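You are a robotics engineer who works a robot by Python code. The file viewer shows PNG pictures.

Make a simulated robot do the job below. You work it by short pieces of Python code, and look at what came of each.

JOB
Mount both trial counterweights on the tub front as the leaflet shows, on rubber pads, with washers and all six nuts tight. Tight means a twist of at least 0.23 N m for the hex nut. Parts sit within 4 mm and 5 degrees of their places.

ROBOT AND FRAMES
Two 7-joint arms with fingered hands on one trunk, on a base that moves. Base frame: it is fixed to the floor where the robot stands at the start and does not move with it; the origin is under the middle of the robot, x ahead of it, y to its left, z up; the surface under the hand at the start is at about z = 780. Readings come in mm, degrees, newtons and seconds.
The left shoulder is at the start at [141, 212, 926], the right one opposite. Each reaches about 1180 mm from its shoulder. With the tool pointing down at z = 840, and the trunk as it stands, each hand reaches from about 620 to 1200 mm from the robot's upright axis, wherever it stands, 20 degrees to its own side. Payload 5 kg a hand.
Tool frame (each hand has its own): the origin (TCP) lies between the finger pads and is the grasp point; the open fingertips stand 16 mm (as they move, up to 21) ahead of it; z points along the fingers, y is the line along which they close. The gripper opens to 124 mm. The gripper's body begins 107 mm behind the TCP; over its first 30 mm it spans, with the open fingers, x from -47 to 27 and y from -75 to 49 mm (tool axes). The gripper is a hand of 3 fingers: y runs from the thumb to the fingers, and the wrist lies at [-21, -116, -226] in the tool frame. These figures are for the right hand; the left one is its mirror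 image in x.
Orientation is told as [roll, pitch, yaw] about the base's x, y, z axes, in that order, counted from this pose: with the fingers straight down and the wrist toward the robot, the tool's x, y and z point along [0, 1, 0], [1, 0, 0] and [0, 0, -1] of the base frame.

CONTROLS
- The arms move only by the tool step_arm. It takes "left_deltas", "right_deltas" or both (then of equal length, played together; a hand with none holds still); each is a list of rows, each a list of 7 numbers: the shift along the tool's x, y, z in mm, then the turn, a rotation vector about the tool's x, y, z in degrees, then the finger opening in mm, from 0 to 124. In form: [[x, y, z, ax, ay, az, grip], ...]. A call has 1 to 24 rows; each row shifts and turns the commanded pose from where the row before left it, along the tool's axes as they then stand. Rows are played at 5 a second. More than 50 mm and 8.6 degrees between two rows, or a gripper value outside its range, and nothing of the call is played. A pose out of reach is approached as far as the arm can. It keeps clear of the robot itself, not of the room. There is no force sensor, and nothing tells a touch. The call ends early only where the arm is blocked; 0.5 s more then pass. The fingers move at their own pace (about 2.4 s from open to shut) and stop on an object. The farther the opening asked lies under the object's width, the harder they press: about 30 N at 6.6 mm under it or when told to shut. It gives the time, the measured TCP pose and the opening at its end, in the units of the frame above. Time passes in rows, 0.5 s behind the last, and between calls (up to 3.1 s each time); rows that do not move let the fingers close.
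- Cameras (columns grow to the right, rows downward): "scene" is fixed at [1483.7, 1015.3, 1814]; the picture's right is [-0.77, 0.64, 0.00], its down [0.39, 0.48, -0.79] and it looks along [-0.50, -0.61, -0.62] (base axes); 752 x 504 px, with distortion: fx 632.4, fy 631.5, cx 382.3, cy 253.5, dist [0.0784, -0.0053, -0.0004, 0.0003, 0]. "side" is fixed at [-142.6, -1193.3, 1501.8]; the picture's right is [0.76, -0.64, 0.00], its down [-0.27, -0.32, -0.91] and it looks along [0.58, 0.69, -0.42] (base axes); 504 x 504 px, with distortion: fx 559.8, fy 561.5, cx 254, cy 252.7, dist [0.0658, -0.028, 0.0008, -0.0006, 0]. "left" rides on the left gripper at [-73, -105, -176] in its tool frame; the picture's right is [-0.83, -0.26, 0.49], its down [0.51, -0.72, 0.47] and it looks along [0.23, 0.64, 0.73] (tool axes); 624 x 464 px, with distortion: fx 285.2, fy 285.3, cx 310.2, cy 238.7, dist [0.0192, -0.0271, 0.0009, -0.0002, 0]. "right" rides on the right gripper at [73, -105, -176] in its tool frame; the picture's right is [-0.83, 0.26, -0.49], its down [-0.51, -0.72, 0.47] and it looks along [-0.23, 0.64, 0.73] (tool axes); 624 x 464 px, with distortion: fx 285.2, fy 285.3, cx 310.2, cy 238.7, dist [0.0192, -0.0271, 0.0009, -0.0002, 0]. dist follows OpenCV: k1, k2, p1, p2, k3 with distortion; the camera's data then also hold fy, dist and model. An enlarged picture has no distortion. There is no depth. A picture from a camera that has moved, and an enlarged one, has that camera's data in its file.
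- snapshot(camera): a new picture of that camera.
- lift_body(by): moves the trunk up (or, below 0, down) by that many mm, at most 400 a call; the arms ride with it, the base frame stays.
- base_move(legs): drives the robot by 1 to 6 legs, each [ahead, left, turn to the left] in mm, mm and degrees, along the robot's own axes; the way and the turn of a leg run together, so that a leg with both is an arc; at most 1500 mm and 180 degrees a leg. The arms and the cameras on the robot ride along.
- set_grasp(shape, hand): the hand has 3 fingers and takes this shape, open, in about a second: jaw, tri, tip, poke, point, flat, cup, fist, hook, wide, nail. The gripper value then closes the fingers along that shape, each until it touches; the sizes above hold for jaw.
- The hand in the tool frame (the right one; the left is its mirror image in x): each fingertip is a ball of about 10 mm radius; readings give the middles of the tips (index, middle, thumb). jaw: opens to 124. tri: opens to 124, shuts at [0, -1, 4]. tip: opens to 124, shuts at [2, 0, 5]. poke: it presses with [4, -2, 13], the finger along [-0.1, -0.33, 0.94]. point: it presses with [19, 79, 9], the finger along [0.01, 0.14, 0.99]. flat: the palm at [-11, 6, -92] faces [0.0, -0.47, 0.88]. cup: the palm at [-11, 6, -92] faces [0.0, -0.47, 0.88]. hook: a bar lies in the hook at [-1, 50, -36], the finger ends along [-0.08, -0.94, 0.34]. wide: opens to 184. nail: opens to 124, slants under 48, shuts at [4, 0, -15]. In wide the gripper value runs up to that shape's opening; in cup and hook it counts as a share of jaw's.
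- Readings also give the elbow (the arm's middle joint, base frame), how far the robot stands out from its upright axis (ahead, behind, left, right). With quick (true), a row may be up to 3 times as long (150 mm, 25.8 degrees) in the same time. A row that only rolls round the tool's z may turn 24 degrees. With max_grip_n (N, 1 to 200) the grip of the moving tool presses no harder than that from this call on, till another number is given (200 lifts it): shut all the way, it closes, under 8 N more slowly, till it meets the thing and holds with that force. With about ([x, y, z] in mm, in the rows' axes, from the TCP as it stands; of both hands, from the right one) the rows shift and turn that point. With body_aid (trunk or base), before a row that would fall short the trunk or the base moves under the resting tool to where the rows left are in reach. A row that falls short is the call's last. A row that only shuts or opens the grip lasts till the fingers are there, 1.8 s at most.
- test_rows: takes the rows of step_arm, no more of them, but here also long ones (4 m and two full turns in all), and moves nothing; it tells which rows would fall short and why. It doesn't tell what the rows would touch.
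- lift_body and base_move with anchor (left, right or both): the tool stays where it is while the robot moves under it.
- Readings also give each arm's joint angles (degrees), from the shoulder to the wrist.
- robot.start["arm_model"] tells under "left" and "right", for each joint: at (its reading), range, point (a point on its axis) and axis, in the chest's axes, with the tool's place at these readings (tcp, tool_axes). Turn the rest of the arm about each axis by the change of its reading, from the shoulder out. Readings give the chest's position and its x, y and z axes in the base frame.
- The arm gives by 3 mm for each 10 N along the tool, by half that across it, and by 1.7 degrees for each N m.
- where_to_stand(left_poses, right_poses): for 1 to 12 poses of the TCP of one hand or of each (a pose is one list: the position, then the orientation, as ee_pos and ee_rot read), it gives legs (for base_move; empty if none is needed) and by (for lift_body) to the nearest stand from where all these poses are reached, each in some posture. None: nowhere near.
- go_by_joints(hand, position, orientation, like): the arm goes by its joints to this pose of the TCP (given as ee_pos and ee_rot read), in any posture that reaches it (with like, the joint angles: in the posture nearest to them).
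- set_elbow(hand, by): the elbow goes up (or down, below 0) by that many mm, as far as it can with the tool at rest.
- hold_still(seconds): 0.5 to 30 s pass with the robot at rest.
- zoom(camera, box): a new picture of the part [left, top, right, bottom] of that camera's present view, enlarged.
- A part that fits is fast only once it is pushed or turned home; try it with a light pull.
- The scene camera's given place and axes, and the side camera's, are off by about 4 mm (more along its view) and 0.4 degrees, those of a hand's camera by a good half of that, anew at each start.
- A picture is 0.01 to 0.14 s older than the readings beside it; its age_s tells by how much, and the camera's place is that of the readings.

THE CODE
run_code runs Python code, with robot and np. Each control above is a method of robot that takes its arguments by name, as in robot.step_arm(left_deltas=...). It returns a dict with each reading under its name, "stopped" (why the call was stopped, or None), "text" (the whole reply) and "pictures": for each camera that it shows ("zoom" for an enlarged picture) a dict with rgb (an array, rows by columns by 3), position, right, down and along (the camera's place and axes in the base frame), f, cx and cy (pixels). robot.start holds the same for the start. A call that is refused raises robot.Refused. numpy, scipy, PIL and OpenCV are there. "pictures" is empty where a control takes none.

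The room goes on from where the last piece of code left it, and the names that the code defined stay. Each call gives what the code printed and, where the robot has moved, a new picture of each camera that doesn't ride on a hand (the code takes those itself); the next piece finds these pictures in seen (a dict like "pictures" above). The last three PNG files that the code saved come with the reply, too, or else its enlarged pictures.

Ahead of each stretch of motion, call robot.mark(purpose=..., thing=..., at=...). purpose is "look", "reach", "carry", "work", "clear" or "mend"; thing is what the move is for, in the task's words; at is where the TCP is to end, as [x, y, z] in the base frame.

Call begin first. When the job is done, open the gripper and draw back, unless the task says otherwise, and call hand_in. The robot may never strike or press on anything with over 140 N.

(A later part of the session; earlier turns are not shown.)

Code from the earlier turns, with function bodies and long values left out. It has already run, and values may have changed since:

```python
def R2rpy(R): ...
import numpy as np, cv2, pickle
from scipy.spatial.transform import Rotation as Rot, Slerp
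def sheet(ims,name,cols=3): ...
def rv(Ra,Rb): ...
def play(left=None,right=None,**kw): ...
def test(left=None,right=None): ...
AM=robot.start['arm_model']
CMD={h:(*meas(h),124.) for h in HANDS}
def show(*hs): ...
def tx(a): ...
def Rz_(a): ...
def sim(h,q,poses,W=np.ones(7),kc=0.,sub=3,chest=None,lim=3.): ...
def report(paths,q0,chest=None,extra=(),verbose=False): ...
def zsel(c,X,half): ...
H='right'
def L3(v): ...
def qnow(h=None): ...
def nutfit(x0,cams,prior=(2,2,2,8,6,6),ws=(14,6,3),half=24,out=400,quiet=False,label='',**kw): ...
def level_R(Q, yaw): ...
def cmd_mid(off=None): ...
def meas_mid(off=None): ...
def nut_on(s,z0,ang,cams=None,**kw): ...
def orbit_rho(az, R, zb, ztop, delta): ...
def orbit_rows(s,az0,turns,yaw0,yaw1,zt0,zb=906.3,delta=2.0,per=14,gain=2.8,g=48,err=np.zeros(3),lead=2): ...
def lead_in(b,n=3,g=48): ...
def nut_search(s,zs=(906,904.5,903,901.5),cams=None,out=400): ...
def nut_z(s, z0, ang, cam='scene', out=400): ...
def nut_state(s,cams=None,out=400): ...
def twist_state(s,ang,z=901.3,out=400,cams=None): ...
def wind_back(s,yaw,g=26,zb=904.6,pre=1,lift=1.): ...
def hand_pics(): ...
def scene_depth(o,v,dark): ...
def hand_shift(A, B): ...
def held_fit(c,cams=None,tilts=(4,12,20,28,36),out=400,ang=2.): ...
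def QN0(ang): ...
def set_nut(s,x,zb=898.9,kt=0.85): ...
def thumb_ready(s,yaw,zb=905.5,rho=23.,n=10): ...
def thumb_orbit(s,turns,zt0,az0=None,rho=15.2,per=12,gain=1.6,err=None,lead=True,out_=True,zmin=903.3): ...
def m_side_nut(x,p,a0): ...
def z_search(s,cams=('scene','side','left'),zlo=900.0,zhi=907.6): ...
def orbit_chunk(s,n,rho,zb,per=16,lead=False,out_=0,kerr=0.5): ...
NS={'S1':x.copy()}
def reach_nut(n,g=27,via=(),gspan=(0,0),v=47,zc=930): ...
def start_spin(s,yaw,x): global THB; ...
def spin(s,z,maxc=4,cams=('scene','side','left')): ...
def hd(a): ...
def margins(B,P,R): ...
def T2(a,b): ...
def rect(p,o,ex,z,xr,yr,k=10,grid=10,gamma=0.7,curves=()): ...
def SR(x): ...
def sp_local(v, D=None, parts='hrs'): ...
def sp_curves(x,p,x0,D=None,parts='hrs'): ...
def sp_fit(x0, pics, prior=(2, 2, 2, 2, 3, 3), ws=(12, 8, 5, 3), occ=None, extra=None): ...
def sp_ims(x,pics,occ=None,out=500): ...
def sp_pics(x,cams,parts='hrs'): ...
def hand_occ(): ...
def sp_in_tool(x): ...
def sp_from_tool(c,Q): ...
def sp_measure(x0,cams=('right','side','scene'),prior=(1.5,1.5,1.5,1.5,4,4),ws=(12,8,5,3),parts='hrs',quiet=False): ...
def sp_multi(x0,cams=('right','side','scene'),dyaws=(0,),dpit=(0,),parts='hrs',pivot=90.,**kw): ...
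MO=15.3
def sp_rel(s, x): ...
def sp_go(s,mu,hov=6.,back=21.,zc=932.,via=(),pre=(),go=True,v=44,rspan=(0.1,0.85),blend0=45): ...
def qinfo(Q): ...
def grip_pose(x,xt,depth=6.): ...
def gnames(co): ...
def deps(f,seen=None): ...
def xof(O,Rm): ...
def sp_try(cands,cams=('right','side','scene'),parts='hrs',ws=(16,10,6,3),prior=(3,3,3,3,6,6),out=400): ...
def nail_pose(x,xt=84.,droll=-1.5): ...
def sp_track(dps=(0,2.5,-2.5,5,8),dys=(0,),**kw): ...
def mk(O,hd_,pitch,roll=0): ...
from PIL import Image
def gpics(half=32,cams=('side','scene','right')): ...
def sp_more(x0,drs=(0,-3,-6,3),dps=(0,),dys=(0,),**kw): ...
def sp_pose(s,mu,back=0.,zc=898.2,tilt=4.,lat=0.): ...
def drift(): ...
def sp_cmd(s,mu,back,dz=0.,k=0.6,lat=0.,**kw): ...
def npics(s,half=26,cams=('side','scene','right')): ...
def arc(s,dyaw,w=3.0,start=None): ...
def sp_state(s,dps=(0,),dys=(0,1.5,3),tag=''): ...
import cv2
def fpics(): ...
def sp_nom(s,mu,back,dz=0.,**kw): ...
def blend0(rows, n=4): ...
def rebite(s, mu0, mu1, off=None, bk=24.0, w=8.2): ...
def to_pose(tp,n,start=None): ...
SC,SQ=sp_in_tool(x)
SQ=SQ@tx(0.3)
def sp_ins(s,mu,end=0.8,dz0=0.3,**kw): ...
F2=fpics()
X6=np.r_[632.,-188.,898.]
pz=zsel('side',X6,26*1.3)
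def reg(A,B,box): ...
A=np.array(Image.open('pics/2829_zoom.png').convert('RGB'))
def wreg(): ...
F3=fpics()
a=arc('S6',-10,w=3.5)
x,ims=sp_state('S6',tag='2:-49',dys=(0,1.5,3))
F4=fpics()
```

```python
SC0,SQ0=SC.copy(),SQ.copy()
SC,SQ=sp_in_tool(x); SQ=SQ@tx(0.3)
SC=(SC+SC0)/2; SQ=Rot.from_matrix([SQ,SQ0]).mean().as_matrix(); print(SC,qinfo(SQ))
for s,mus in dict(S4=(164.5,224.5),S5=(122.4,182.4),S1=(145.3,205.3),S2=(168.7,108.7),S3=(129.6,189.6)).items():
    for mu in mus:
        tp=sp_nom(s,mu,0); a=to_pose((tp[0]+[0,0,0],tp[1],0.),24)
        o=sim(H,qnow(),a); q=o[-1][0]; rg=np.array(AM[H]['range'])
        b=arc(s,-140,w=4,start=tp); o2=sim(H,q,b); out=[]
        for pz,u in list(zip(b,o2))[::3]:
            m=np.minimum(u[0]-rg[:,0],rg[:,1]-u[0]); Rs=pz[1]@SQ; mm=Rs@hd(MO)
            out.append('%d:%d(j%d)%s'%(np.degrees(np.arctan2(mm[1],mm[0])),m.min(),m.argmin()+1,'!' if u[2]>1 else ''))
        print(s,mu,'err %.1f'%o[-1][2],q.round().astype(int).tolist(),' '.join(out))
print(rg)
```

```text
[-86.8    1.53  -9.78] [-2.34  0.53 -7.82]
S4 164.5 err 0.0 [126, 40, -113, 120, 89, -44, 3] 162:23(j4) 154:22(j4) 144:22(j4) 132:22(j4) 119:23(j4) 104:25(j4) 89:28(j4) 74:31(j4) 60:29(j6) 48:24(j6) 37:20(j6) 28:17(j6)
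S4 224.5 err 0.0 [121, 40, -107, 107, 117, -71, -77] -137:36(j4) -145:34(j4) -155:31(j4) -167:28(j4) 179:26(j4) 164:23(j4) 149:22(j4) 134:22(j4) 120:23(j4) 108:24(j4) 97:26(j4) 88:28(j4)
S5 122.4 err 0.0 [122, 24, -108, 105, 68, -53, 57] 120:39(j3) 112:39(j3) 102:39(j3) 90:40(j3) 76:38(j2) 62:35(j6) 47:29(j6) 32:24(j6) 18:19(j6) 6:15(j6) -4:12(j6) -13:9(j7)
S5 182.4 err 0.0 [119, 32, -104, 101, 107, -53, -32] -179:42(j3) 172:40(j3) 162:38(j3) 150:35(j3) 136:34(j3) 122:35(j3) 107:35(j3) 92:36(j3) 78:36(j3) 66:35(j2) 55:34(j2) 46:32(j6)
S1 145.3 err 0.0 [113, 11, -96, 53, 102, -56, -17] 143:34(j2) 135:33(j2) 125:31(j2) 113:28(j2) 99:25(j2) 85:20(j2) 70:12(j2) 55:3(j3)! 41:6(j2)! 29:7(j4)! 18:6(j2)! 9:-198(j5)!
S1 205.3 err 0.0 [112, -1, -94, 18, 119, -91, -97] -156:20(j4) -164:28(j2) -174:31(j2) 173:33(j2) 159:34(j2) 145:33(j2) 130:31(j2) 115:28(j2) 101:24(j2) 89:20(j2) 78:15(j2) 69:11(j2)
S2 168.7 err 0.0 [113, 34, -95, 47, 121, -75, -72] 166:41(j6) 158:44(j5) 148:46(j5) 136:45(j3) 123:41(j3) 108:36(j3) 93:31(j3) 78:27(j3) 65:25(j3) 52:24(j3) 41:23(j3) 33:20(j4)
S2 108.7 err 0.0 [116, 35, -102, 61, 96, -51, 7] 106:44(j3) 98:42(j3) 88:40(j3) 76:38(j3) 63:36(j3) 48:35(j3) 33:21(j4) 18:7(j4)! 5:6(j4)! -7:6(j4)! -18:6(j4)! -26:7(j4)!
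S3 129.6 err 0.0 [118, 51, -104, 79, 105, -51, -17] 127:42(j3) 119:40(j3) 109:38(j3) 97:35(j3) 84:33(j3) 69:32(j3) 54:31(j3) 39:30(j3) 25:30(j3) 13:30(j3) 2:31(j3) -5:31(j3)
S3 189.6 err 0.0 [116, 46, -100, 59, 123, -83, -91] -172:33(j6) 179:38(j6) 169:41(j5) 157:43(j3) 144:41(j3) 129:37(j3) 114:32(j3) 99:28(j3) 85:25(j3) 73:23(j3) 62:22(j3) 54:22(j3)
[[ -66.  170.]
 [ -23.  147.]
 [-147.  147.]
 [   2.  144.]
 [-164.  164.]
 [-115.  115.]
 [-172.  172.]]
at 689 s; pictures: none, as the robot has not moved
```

```python
def sp_next(s0,mu0,s1,mu1,zc=918.,hov=9.,back=25.,n=20,via=None,w=8.45,zl=None):
    # ease off, draw the jaw out along its mouth, then one turning flight to just behind the next nut
    pre=[sp_nom(s0,mu0-0.6,0.6),sp_nom(s0,mu0,6),sp_nom(s0,mu0,15,1.5),sp_nom(s0,mu0+1.0,24,7)]
    p0,Ra,_=pre[-1]; p1,Rb,_=sp_nom(s1,mu1,back,hov); d=mu1-mu0-1.0
    n=max(n,int(np.ceil(abs(d)/w))+1)
    # turn: short ramps at both ends
    k=np.ones(n); k[0]=0.6; k[-1]=0.45
    if abs(d)/(n-1.6)<w-0.5: k[0]=0.45; k[1]=0.85; k[-1]=0.25; k[-2]=0.7
    ur=np.cumsum(k)/k.sum()
    kv=np.sin(np.pi*(np.arange(n)+1.0)/(n+0.8))**0.8; up=np.cumsum(kv)/kv.sum()
    rows=[]
    for i in range(n):
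        u=up[i]; c=(p0+p1)/2 if via is None else np.r_[via,0]
        p=(1-u)**2*p0+2*u*(1-u)*c+u*u*p1
        z0=min(1,(i+1)/2.5); z1=min(1,(n-1-i)/3.0)
        p[2]=zc+(p0[2]-zc)*(1-np.sin(z0*np.pi/2))+(p1[2]-zc)*(1-np.sin(z1*np.pi/2))
        rows.append((p,Rz_(d*ur[i])@Ra,0.))
    return pre+rows
def sp_clear(a):
    # lowest parts of spanner and fingers against stud tops
    pts=[(-14,-9,-3.1),(-14,5,-3.1),(0,18,-3.1),(0,-18,-3.1),(30,0,-2.5),(60,0,-2.5),(91,-14,-9),(91,14,-5),(91,-40,-4),(120,0,-2.5),(150,0,-2.5),(188,0,-5.5)]
    out=[]
    for i,q in enumerate(a):
        W=np.array([q[0]+q[1]@(SC+SQ@np.array(u)) for u in pts])
        for k in NS:
            dd=np.hypot(*(W[:,:2]-NS[k][:2]).T); m=dd<26
            if m.any(): j=np.where(m)[0][W[m,2].argmin()]; out.append((i,k,j,int(dd[j]),round(float(W[j,2]),1)))
    return [(i,k,int(j),d,z) for i,k,j,d,z in out if z<910]
a=sp_next('S6',63.6,'S4',224.5); print(len(a),report({H:a},{H:qnow()}),test(right=a)[:40]); print(sp_clear(a))
for q in a: print(q[0].round(0),R2rpy(q[1]).round(0),end=' ; ')
b=[sp_nom('S4',224.5,0)]; b+=arc('S4',-150,w=6,start=b[0]); print('\n',report({H:a+b},{H:qnow()}),[c for c in sp_clear(b) if c[1]!='S4'])
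```

```text
24  | right margin 24 (j4) room 170 dq 10.5 err 0.0 end [120, 44, -104, 109, 116, -73, -77] every row is in reach
right fingertips a
[(0, 'S6', 0, 13, 894.2), (1, 'S6', 0, 8, 894.2), (2, 'S6', 0, 5, 895.7), (3, 'S6', 0, 12, 901.2), (23, 'S4', 0, 13, 903.2)]
[ 693. -121.  895.] [  4.   9. -44.] ; [ 695. -115.  895.] [  4.   9. -43.] ; [ 699. -107.  897.] [  4.   9. -43.] ; [701. -98. 902.] [  4.   9. -42.] ; [700. -95. 911.] [  4.   9. -37.] ; [699. -90. 917.] [  4.   9. -29.] ; [697. -83. 918.] [  4.   9. -21.] ; [694. -75. 918.] [  4.   9. -12.] ; [692. -65. 918.] [ 4.  9. -4.] ; [688. -54. 918.] [4. 9. 5.] ; [685. -43. 918.] [ 4.  9. 13.] ; [681. -30. 918.] [ 4.  9. 21.] ; [678. -17. 918.] [ 4.  9. 30.] ; [674.  -4. 918.] [ 4.  9. 38.] ; [670.   9. 918.] [ 4.  9. 46.] ; [666.  22. 918.] [ 4.  9. 55.] ; [663.  34. 918.] [ 4.  9. 63.] ; [659.  45. 918.] [ 4.  9. 72.] ; [656.  56. 918.] [ 4.  9. 80.] ; [653.  66. 918.] [ 4.  9. 88.] ; [651.  74. 918.] [ 4.  9. 97.] ; [649.  80. 916.] [  4.   9. 105.] ; [648.  85. 911.] [  4.   9. 114.] ; [647.  87. 904.] [  4.   9. 117.] ; 
  | right margin 22 (j4) room 170 dq 12.5 err 0.0 end [120, 25, -105, 112, 58, -80, 109] []
at 689 s; pictures: scene, side
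```

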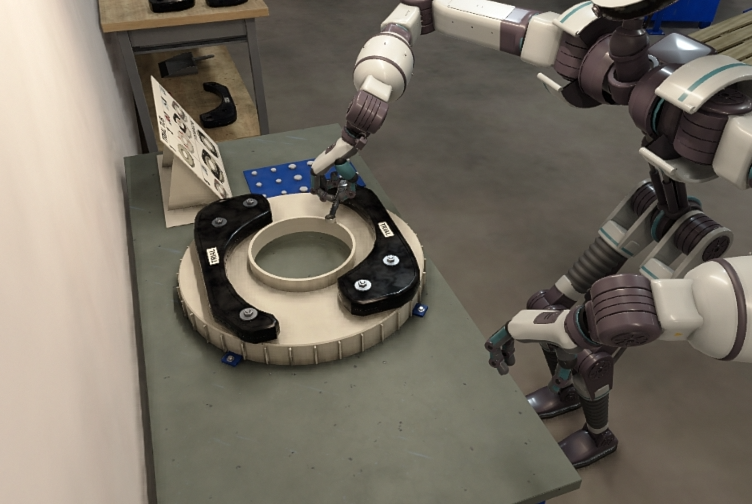

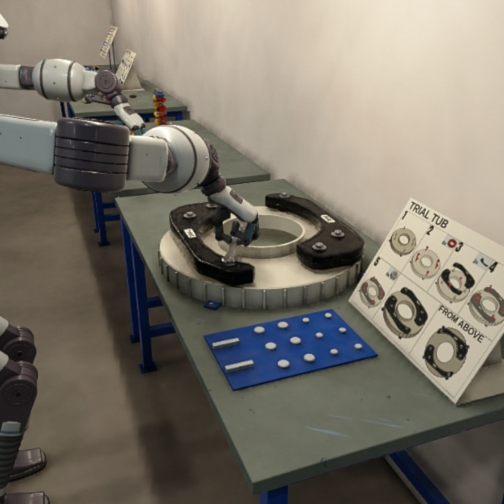

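```python
robot.mark(purpose='carry',thing='spanner',at=L3(a[-1][0])); play(right=a); show(H)
def sp_find(s,cams=('right','side','scene','left')):
    x0=sp_from_tool(SC,SQ)
    x,ims=sp_more(x0,drs=(0,-6,6),dps=(0,2.5,-2.5),dys=(0,2.5,-2.5),ws=(12,8,5,3),cams=cams)
    x,ims=sp_more(x,drs=(0,-3,3),dps=(0,1,-1),dys=(0,1,-1),ws=(6,4,2.5),cams=cams)
    print(s,{k:float(v) for k,v in sp_rel(s,x).items()}); return x,ims
x,ims=sp_find('S4'); print(len(ims))
sheet(ims,'b.png',cols=3)
r=nut_on('S4',901.1,14.5,('scene','left','side')); r6=nut_on('S6',900.7,33.6,('side','scene'))
sheet(r[1]+r6[1],'a.png')
```

```text
right p [647.2  87.8 903.6] rpy [  3.9   8.9 117.5] dp [-0.03  0.76 -0.46] dr [ 0.19 -0.14  0.11] g 7.7 tips [[5.1, 12.6, -13.1], [-13.5, -5.6, -63.3], [3.0, -17.3, -17.2]] q [120, 44, -104, 109, 116, -73, -77] elb [396.0, -254.0, 1243.0]
stop 250 t 693.9 chest [197.2, 359.3, 1242.6] base [142.7, 379.4, -18.7]
spanner [ 724.41  128.95  906.13 -151.82  -11.91   -1.84] 384 507 world pitch 4.0 roll 11.4 in tool [-87.12   0.48  -8.48] yaw/pitch/roll [-0.91 -0.02  2.51] tips [[92.0, -13.4, 5.2], [73.7, 7.3, 54.5], [90.4, 16.7, 8.0]]
spanner [ 724.35  129.02  906.13 -151.76  -12.29   -2.02] 406 505 world pitch 4.0 roll 11.8 in tool [-87.09   0.57  -8.49] yaw/pitch/roll [-0.96 -0.05  2.93] tips [[92.0, -13.3, 5.2], [73.7, 7.7, 54.4], [90.4, 16.8, 7.8]]
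S4 {'mu': -137.09, 'back': 24.59, 'lat': 1.19, 'z': 905.79, 'tilt': 6.96, 'roll': 10.27}
10
nut [744.74 150.36 902.34  13.82  -2.07  -0.49] in tool [-115.11   10.56   -8.1 ] ang-yaw 16.9 191 275
nut [ 631.88 -188.07  900.84   32.35    0.2    -0.76] in tool [ 137.93 -234.36   48.96] ang-yaw -24.5 170 238
at 694 s; pictures: scene, side, b.png, a.png
```

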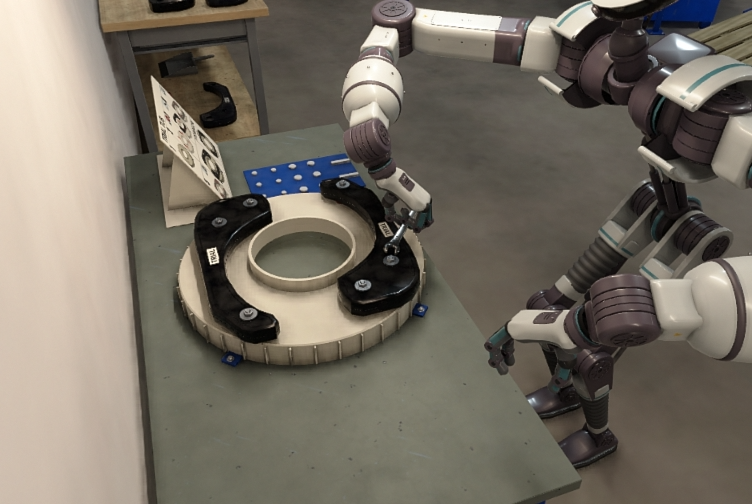

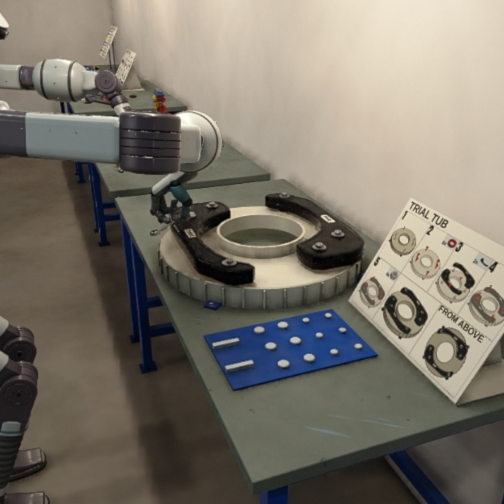

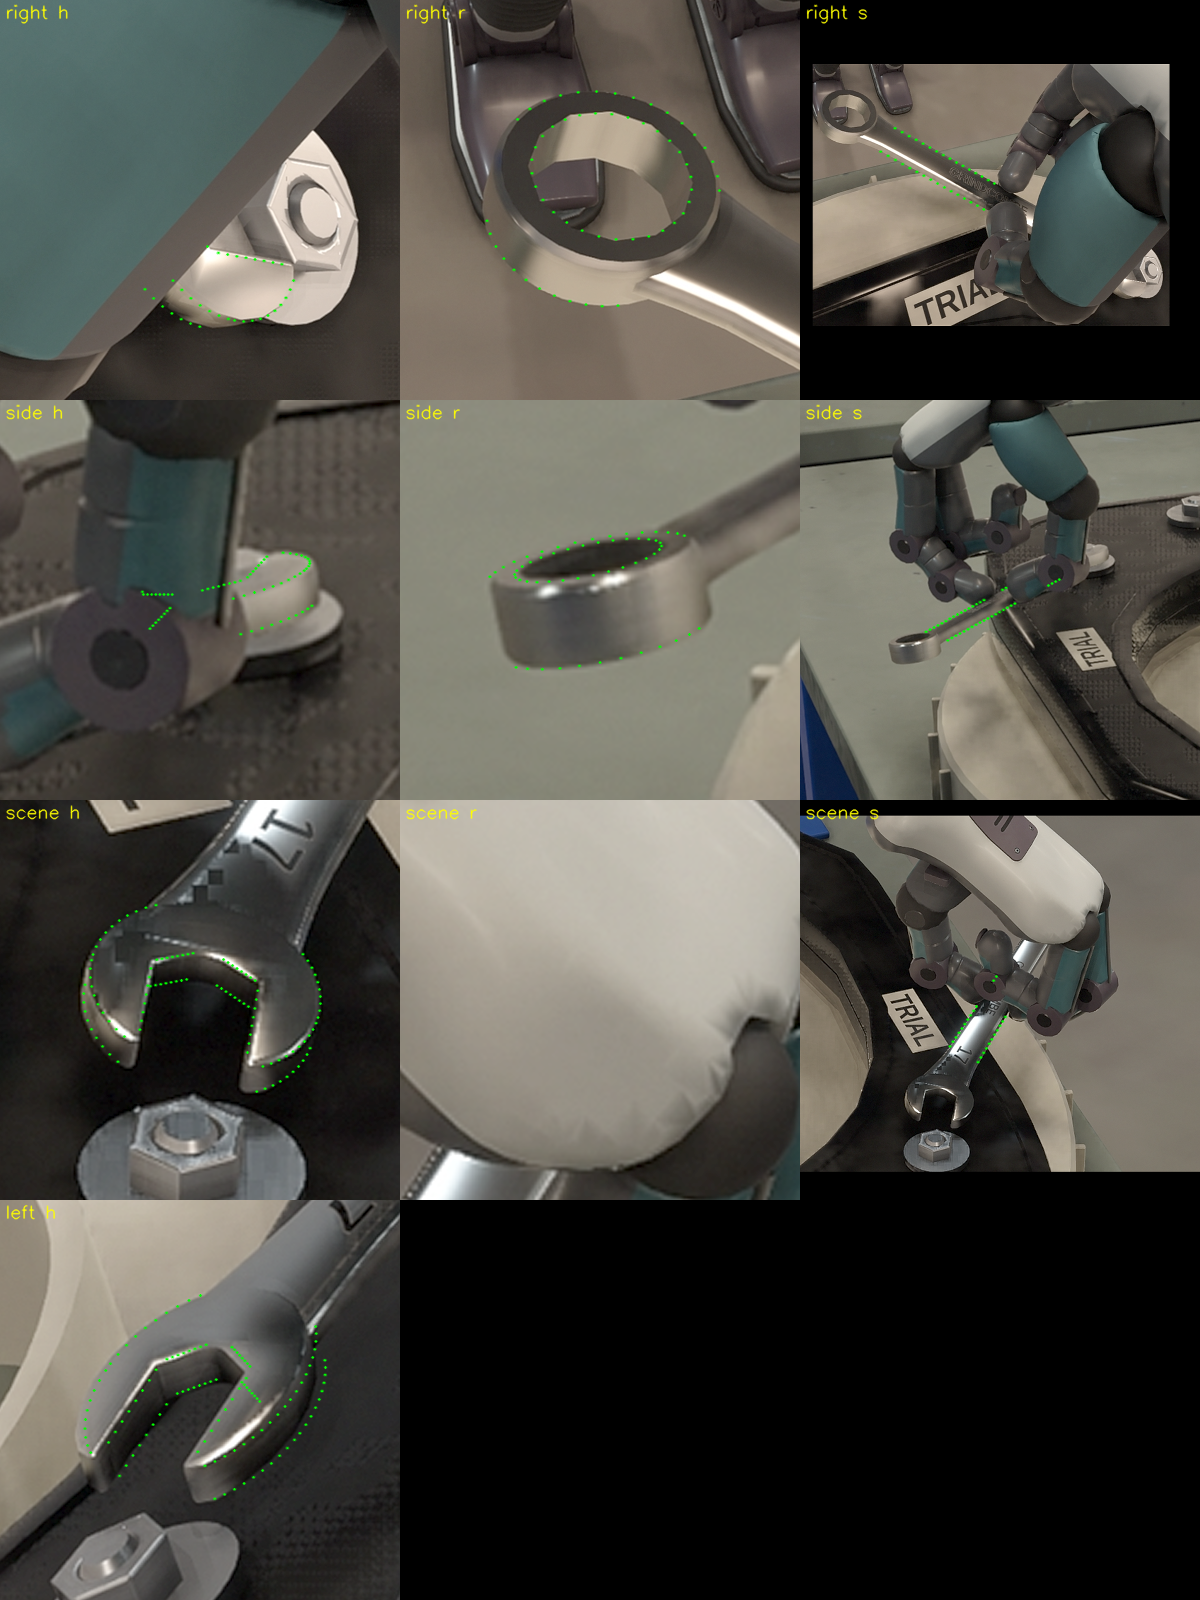

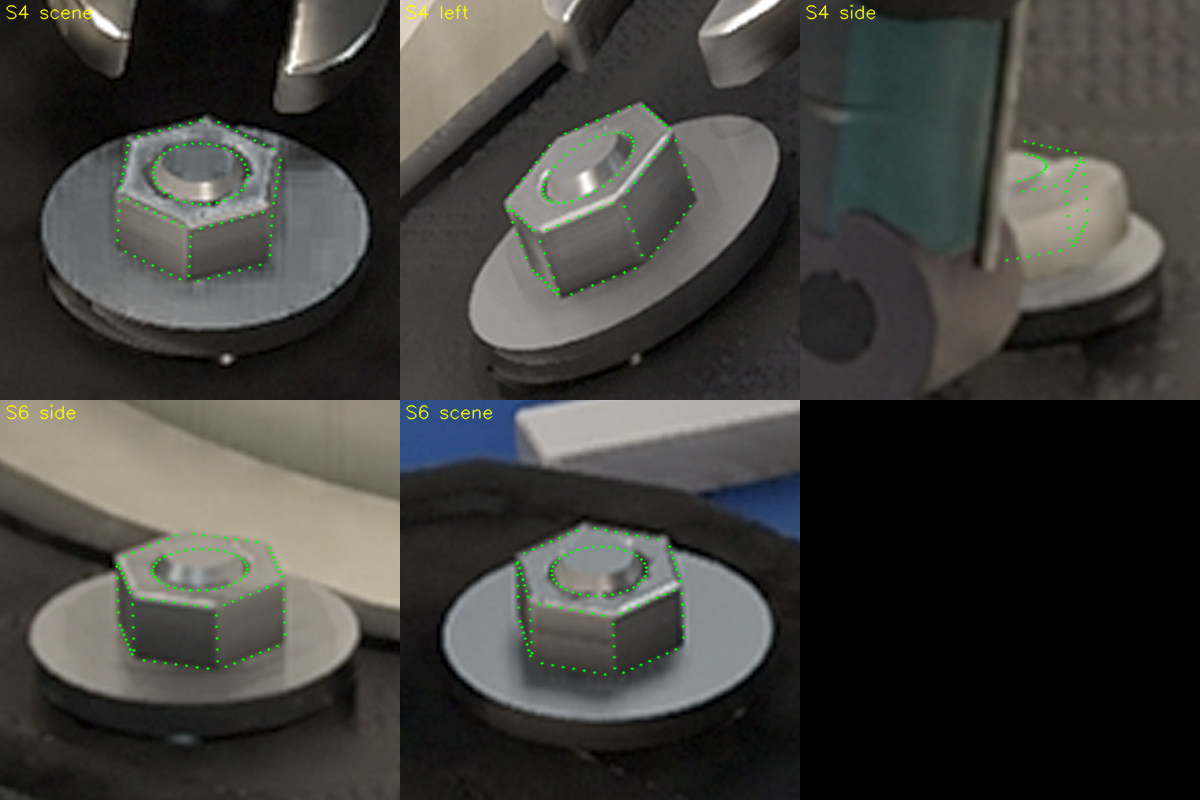

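```python
NS['S6']=np.array([631.9,-188.1,900.8,32.35,0,0])
SC,SQ=sp_in_tool(x); SQ=SQ@tx(0.3)
a=to_pose(sp_cmd('S4',224.2,21.5,0.6),4); print(report({H:a},{H:qnow()}))
robot.mark(purpose='carry',thing='spanner',at=L3(a[-1][0])); play(right=a); show(H)
x,ims=sp_find('S4')
sheet([ims[0],ims[6],ims[9]],'b.png',cols=3)
```

```text
| right margin 35 (j4) room 152 dq 3.0 err 0.0 end [116, 45, -102, 104, 126, -75, -85]
right p [648.5  89.6 895.9] rpy [  4.2  -2.  118.1] dp [-0.53 -0.36 -0.69] dr [-0.12  0.2   0.42] g 7.3 tips [[5.8, 12.6, -12.9], [-12.7, -4.9, -62.0], [2.7, -16.8, -16.1]] q [116, 44, -102, 104, 126, -75, -86] elb [394.0, -255.0, 1212.0]
stop 251 t 695.0 chest [196.1, 359.2, 1239.8] base [142.7, 379.4, -18.7]
spanner [ 724.26  133.1   897.97 -149.42   -1.54    3.93] 326 440 world pitch 4.2 roll -0.7 in tool [-86.95   2.75  -8.34] yaw/pitch/roll [-2.36 -0.05  1.54] tips [[92.3, -13.5, 4.9], [74.5, 6.0, 53.5], [90.4, 16.0, 7.3]]
spanner [ 724.29  133.08  897.93 -149.4    -1.8     3.81] 353 448 world pitch 4.2 roll -0.4 in tool [-86.98   2.71  -8.29] yaw/pitch/roll [-2.36 -0.08  1.82] tips [[92.3, -13.6, 4.9], [74.6, 6.2, 53.4], [90.4, 16.0, 7.2]]
S4 {'mu': -134.05, 'back': 21.72, 'lat': -3.14, 'z': 897.72, 'tilt': 3.95, 'roll': -1.48}
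at 695 s; pictures: scene, side, b.png
```

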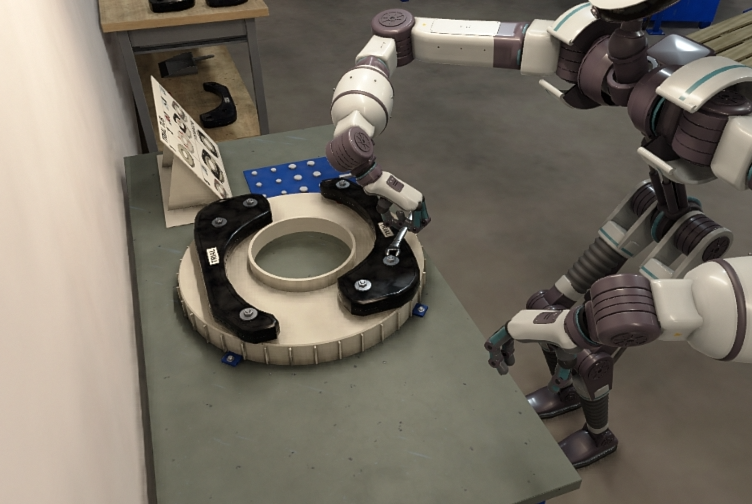

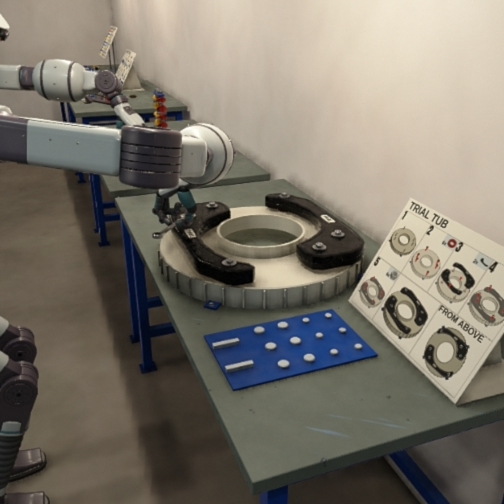

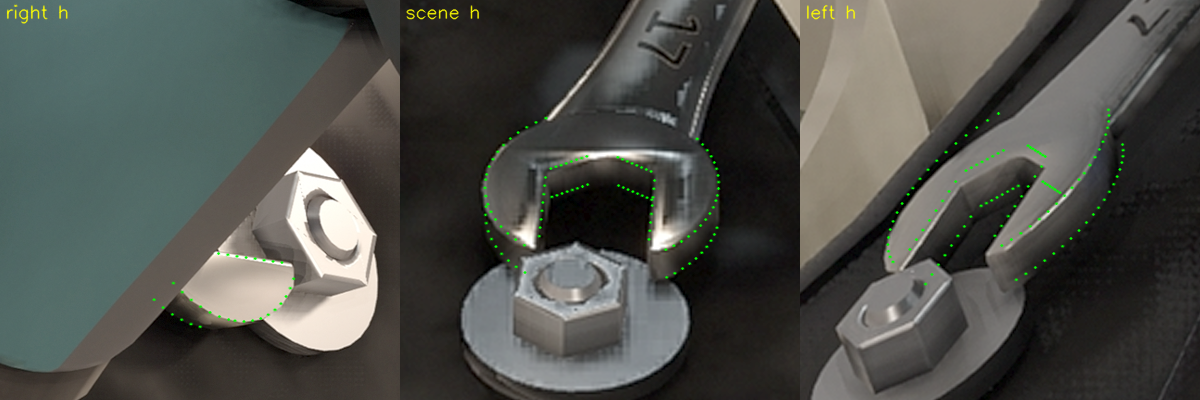

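```python
x,ims=sp_more(x,drs=(0,-2,2),dps=(0,),dys=(0,0.5,-0.5),ws=(6,4,2.5)); print(sp_rel('S4',x))
SC,SQ=sp_in_tool(x); SQ=SQ@tx(0.3)
def sp_ins(s,mu,end=0.8,bs=(20.3,17,12,7,3),**kw):
    return [sp_cmd(s,mu,b,0,**kw) for b in list(bs)+[end]]
a=sp_ins('S4',224.2); b=arc('S4',-34,w=5.5,start=a[-1]); print(len(a+b),report({H:a+b},{H:qnow()}))
robot.mark(purpose='work',thing='hex nut',at=L3(b[-1][0])); play(right=a+b); show(H)
x,ims=sp_state('S4',tag='-34',dys=(0,1.5,-1.5,3))
sheet(ims[:1]+ims[3:4]+ims[6:7]+npics('S4',cams=('left','scene','right')),'b.png')
```

```text
spanner [ 724.31  133.05  898.34 -149.45   -1.11    4.05] 241 339 world pitch 4.1 roll -1.1 in tool [-86.95   2.69  -8.7 ] yaw/pitch/roll [-2.34  0.07  1.09] tips [[92.3, -13.6, 4.6], [74.4, 5.6, 53.3], [90.4, 16.0, 7.2]]
{'mu': np.float64(-134.09), 'back': np.float64(21.73), 'lat': np.float64(-3.08), 'z': np.float64(898.14), 'tilt': np.float64(3.62), 'roll': np.float64(-2.14)}
14  | right margin 28 (j4) room 156 dq 5.9 err 0.0 end [120, 47, -107, 115, 114, -48, -45]
right p [651.9 157.3 895.4] rpy [ 3.8 -0.4 82.2] dp [-1.62  0.54 -0.71] dr [ 0.22 -0.05 -0.02] g 7.3 tips [[5.8, 12.6, -12.9], [-12.0, -4.2, -65.9], [3.7, -17.5, -16.0]] q [120, 47, -107, 116, 114, -48, -46] elb [375.0, -269.0, 1232.0]
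stop 252 t 698.2 chest [195.3, 360.2, 1241.5] base [142.7, 379.4, -18.7]
spanner [738.81 145.86 898.45 173.03  -5.27   3.65] 228 404 world pitch 3.0 roll 5.7 in tool [-87.28   0.42  -8.81] yaw/pitch/roll [-0.62  0.79  6.12] tips [[92.9, -12.5, 6.7], [74.5, 10.0, 57.4], [91.1, 17.7, 6.6]]
S4 -34 {'mu': -171.85, 'back': 2.35, 'lat': 2.11, 'z': 898.23, 'tilt': 4.37, 'roll': 4.68} mu cmd -170.05 lag -1.80 drift tool [1.63 0.31 0.82] rot [-0.22 -0.02  0.  ] tips [[5.8, 12.6, -12.9], [3.7, -17.5, -16.0]] g 7.3
at 698 s; pictures: scene, side, b.png
```

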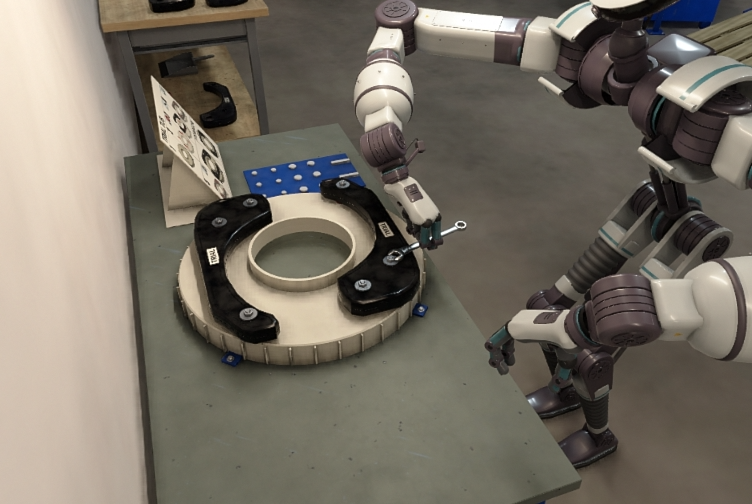

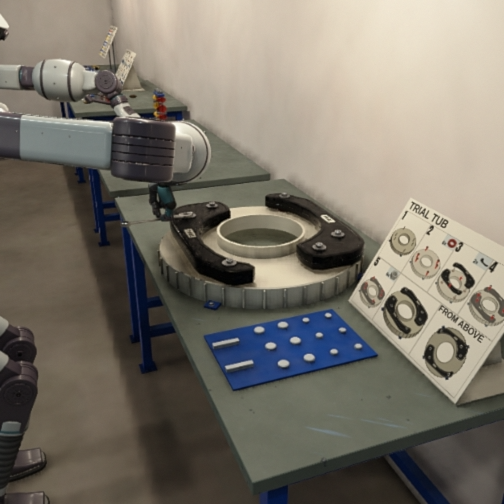

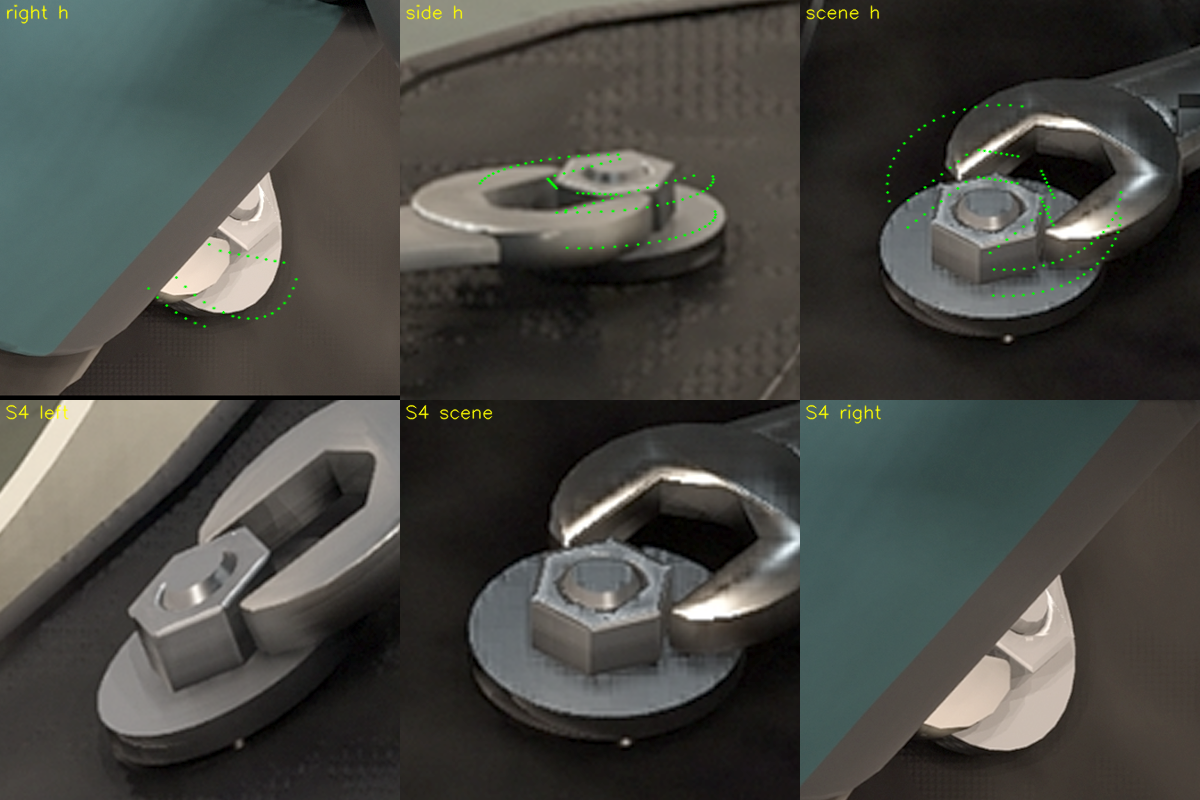

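```python
x0=sp_from_tool(SC,SQ); Rm=SR(x0)
c=[xof(np.array(x0[:3])+Rm[:,0]*d+Rm[:,1]*l,Rz_(dy)@Rm) for d in (11,13,15) for l,dy in ((0,0),(2,-1.2),(-2,1.2),(4,-2.4))]
x,ims=sp_try(c,ws=(12,8,5,3))
x,ims=sp_more(x,drs=(0,-3,3),dps=(0,1,-1),dys=(0,1,-1),ws=(6,4,2.5)); print(sp_rel('S4',x))
sheet(ims,'b.png')
r=nut_on('S4',901.1,12,('scene','left'))
sheet(r[1]+gpics(),'a.png')
```

```text
spanner [726.45 146.58 898.51 172.51  -3.17   3.83] 387 503 world pitch 3.4 roll 3.6 in tool [-74.96  -0.53  -8.07] yaw/pitch/roll [-0.14  0.39  4.07] tips [[80.7, -12.9, 6.3], [62.6, 7.7, 57.9], [78.6, 17.3, 7.3]]
spanner [726.44 146.46 898.47 172.46  -3.06   3.84] 419 502 world pitch 3.4 roll 3.5 in tool [-74.98  -0.64  -8.04] yaw/pitch/roll [-0.09  0.36  3.96] tips [[80.7, -13.0, 6.3], [62.6, 7.5, 57.9], [78.7, 17.3, 7.3]]
{'mu': np.float64(-172.33), 'back': np.float64(14.5), 'lat': np.float64(-0.1), 'z': np.float64(898.25), 'tilt': np.float64(4.22), 'roll': np.float64(2.51)}
nut [743.32 148.09 900.27  12.07  -1.89   0.07] in tool [-91.33   3.26 -10.89] ang-yaw -10.2 142 218
at 698 s; pictures: b.png, a.png
```

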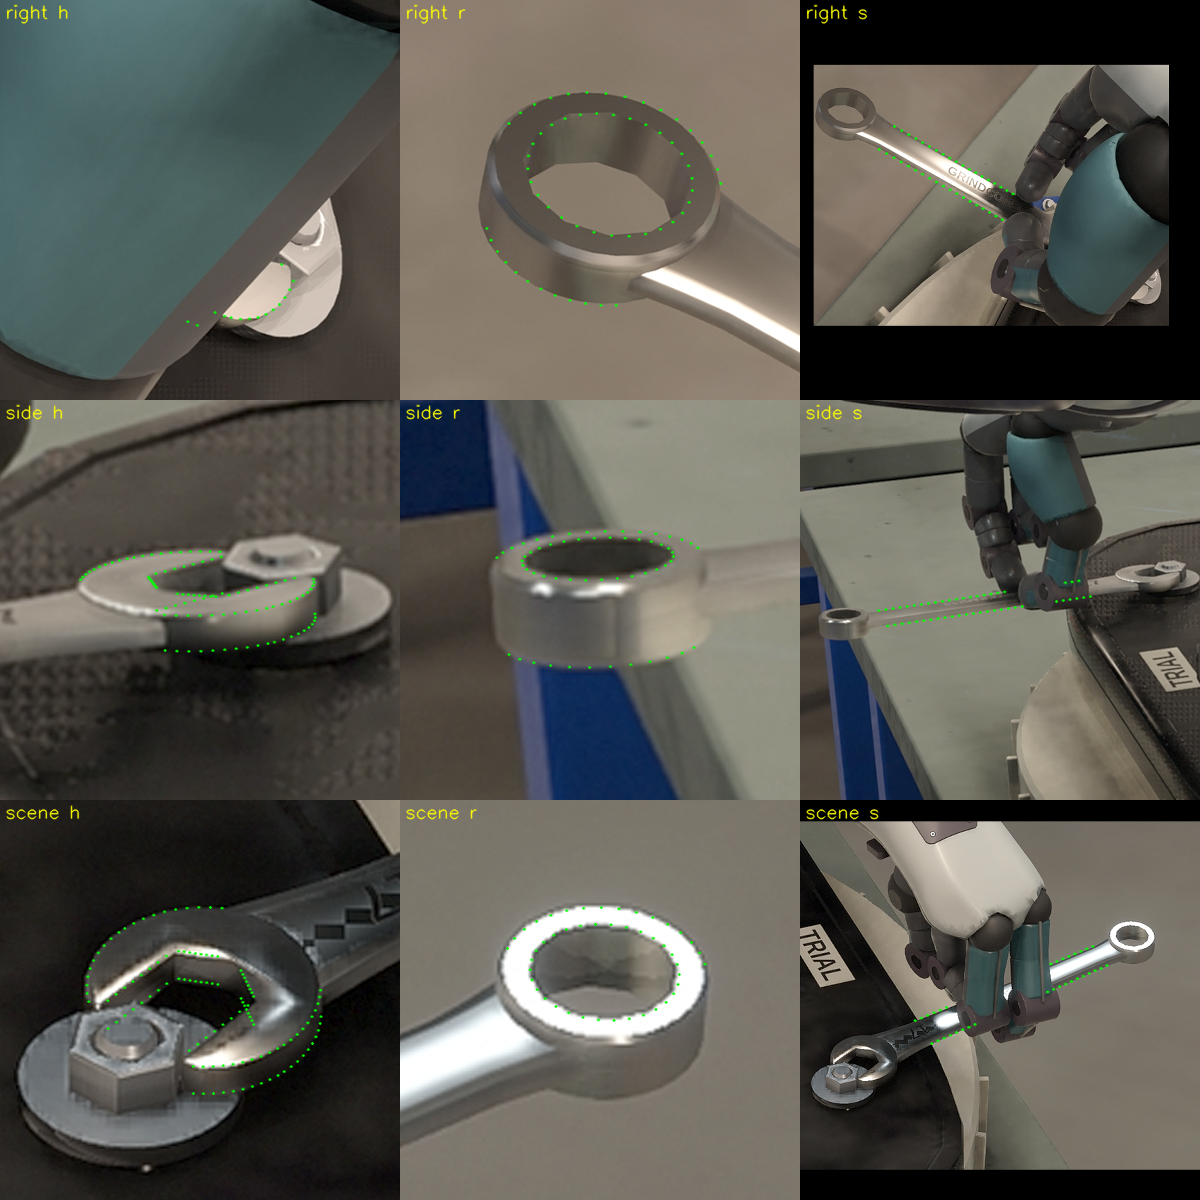

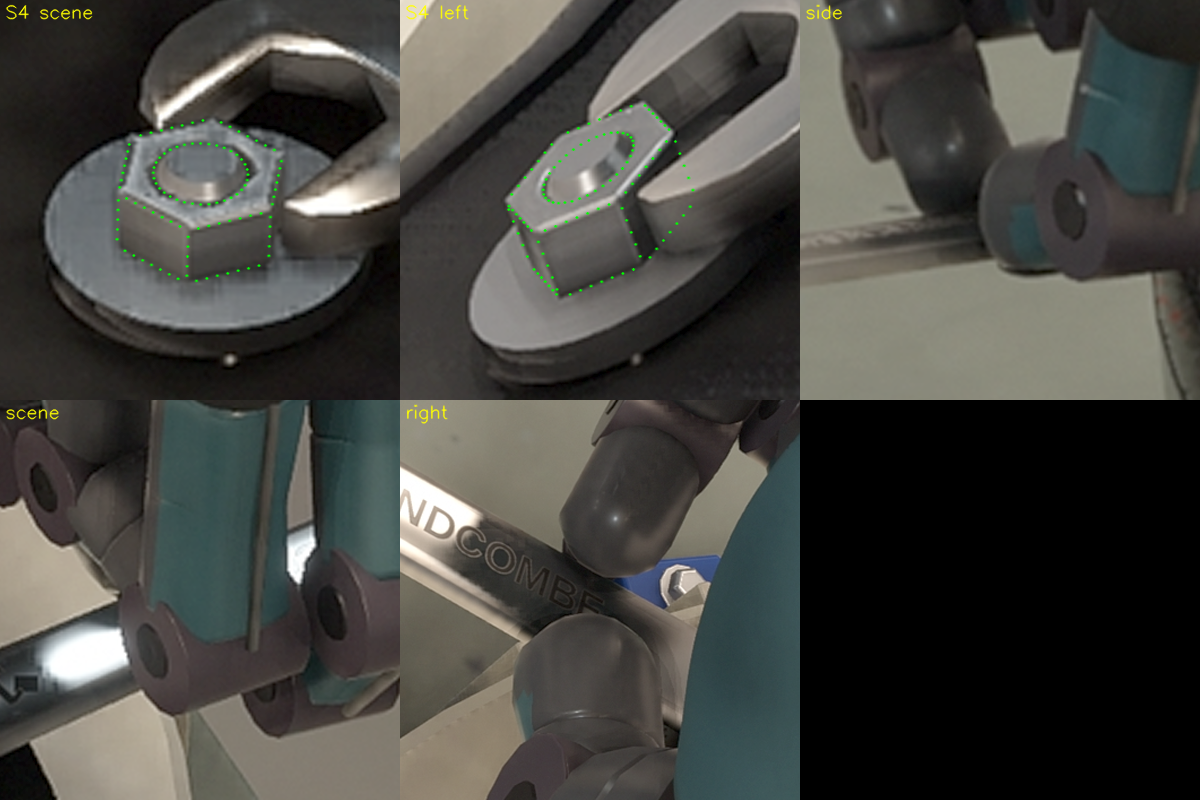

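```python
xs=x.copy(); o=[]
for cams in (('scene',),('left',),('side',),('right',),('scene','side')):
    for a0 in (11,15):
        r=nut_on('S4',901.1,a0,cams,prior=(1.5,1.5,0.3,10,0.2,0.2),ws=(8,5,3))
    o+=r[1][:1]
sheet(o,'a.png')
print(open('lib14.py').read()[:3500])
```

```text
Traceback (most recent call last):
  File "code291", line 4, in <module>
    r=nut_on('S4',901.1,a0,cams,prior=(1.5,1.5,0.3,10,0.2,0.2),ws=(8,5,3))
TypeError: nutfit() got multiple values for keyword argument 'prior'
at 698 s; pictures: none, as the robot has not moved
```

```python
o=[]
for cams in (('scene',),('left',),('side',),('right',),('scene','side')):
    for a0 in (10,16):
        r=nutfit(np.array([743.8,148.6,901.1,a0,0,0]),cams,prior=(1.5,1.5,0.3,10,0.2,0.2),ws=(8,5,3),label=str(cams))
    o+=r[1][:1]
sheet(o,'a.png')
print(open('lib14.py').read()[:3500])
```

```text
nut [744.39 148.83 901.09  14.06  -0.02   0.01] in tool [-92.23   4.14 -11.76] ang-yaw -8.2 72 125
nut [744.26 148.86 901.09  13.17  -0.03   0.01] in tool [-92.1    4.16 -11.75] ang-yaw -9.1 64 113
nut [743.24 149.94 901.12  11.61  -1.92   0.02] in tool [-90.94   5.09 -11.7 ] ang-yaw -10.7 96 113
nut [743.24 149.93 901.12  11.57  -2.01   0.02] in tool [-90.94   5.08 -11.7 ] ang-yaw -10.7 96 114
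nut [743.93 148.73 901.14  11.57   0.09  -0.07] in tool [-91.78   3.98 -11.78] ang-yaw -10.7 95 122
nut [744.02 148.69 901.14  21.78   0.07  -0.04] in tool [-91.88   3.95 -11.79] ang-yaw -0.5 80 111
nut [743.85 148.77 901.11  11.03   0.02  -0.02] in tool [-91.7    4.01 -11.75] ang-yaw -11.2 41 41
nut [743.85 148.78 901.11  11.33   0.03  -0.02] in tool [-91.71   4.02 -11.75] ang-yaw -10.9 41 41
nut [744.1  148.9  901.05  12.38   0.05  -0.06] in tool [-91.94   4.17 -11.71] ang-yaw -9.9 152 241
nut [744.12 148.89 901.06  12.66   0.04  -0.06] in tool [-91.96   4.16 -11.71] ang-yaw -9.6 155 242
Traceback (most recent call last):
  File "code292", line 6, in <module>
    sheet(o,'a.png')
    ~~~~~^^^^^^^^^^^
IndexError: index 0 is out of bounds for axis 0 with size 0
at 698 s; pictures: 3195_zoom.png, 3196_zoom.png, 3197_zoom.png
```

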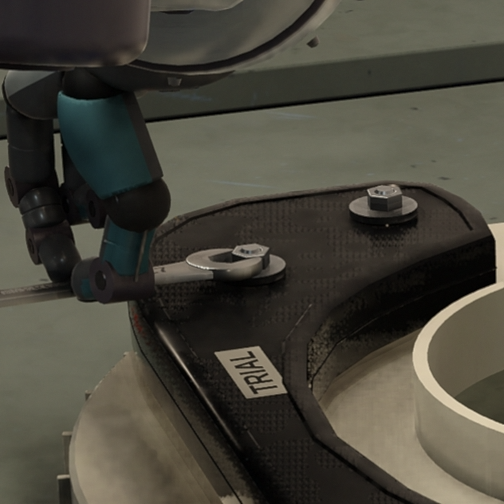

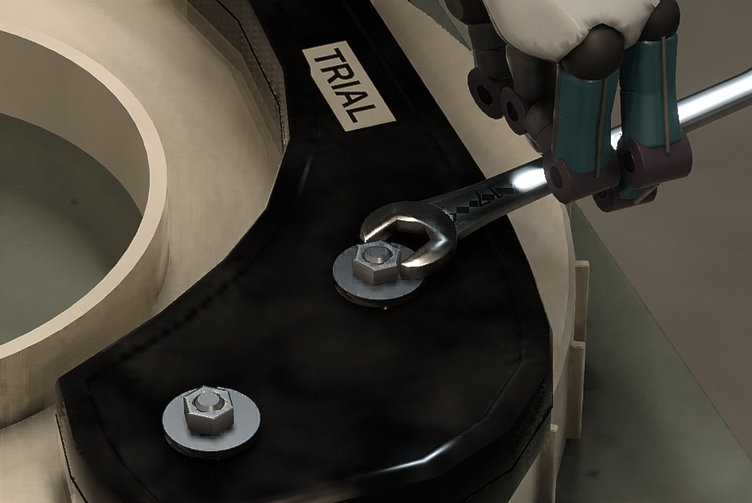

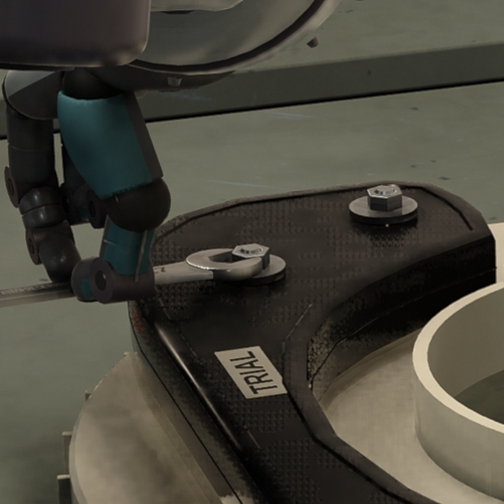

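```python
x=xs.copy(); SC,SQ=sp_in_tool(x)
NS['S4']=np.array([743.9,148.75,901.1,11.8,0,0])
seq=[(186.5,14.3),(182,14.5),(176,14.8),(170.5,14.3),(166.5,13.3),(164.3,12),(163,10),(161.9,7.5),(161,5),(160,3.2),(158,2.5),(155.5,2.5)]
a=[sp_nom('S4',m,b,zc=898.4,tilt=4.5) for m,b in seq]
print('first step',((a[0][0]-CMD[H][0])@CMD[H][1]).round(1),rv(CMD[H][1],a[0][1]).round(1),report({H:a},{H:qnow()}))
robot.mark(purpose='mend',thing='spanner',at=L3(a[-1][0])); play(right=a); show(H)
x,ims=sp_find('S4',cams=('right','side','scene'))
x,ims=sp_state('S4',tag='in',dys=(0,1.5,-1.5,3))
sheet(ims[:1]+ims[3:4]+ims[6:7]+npics('S4',cams=('left','scene','right')),'b.png')
```

```text
first step [ 1.5  2.7 -0.6] [ 2.7  0.5 -1.4]  | right margin 21 (j4) room 151 dq 10.3 err 0.0 end [125, 45, -115, 122, 80, -31, 13]
right p [674.6 207.5 897.3] rpy [ 4.9 -3.  50.1] dp [-7.16  7.16  0.5 ] dr [ 0.34 -0.03  0.21] g 7.8 tips [[6.7, 13.3, -13.9], [-11.4, -3.9, -70.6], [4.3, -16.8, -15.6]] q [127, 44, -117, 123, 79, -29, 15] elb [389.0, -257.0, 1270.0]
stop 253 t 701.1 chest [194.2, 361.5, 1241.5] base [142.7, 379.4, -18.7]
spanner [728.63 156.99 902.06 138.27  -0.55   3.82] 386 528 world pitch 2.5 roll 2.9 in tool [-73.1   -3.78 -11.24] yaw/pitch/roll [1.98 2.52 5.9 ] tips [[80.1, -13.6, 7.6], [59.0, 8.5, 61.5], [76.6, 16.4, 6.1]]
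spanner [728.66 157.07 902.13 138.29  -0.65   3.89] 412 535 world pitch 2.5 roll 3.1 in tool [-73.06  -3.68 -11.31] yaw/pitch/roll [1.96 2.54 6.02] tips [[80.1, -13.5, 7.6], [58.9, 8.7, 61.4], [76.6, 16.5, 6.0]]
S4 {'mu': 153.53, 'back': 14.35, 'lat': -0.54, 'z': 901.97, 'tilt': 3.19, 'roll': 2.31}
spanner [730.81 158.7  899.33 139.52   4.99   0.79] 222 448 world pitch 3.8 roll -3.3 in tool [-73.91  -1.21  -8.44] yaw/pitch/roll [ 0.63  1.1  -0.29] tips [[80.6, -13.7, 6.9], [61.3, 3.0, 63.4], [77.9, 16.4, 8.7]]
S4 in {'mu': 154.92, 'back': 13.08, 'lat': -3.35, 'z': 899.18, 'tilt': 2.84, 'roll': -4.18} mu cmd 155.50 lag -0.58 drift tool [10.09  0.92  0.41] rot [-0.26  0.21 -0.22] tips [[6.7, 13.3, -13.9], [4.3, -16.8, -15.6]] g 7.8
at 701 s; pictures: scene, side, b.png
```

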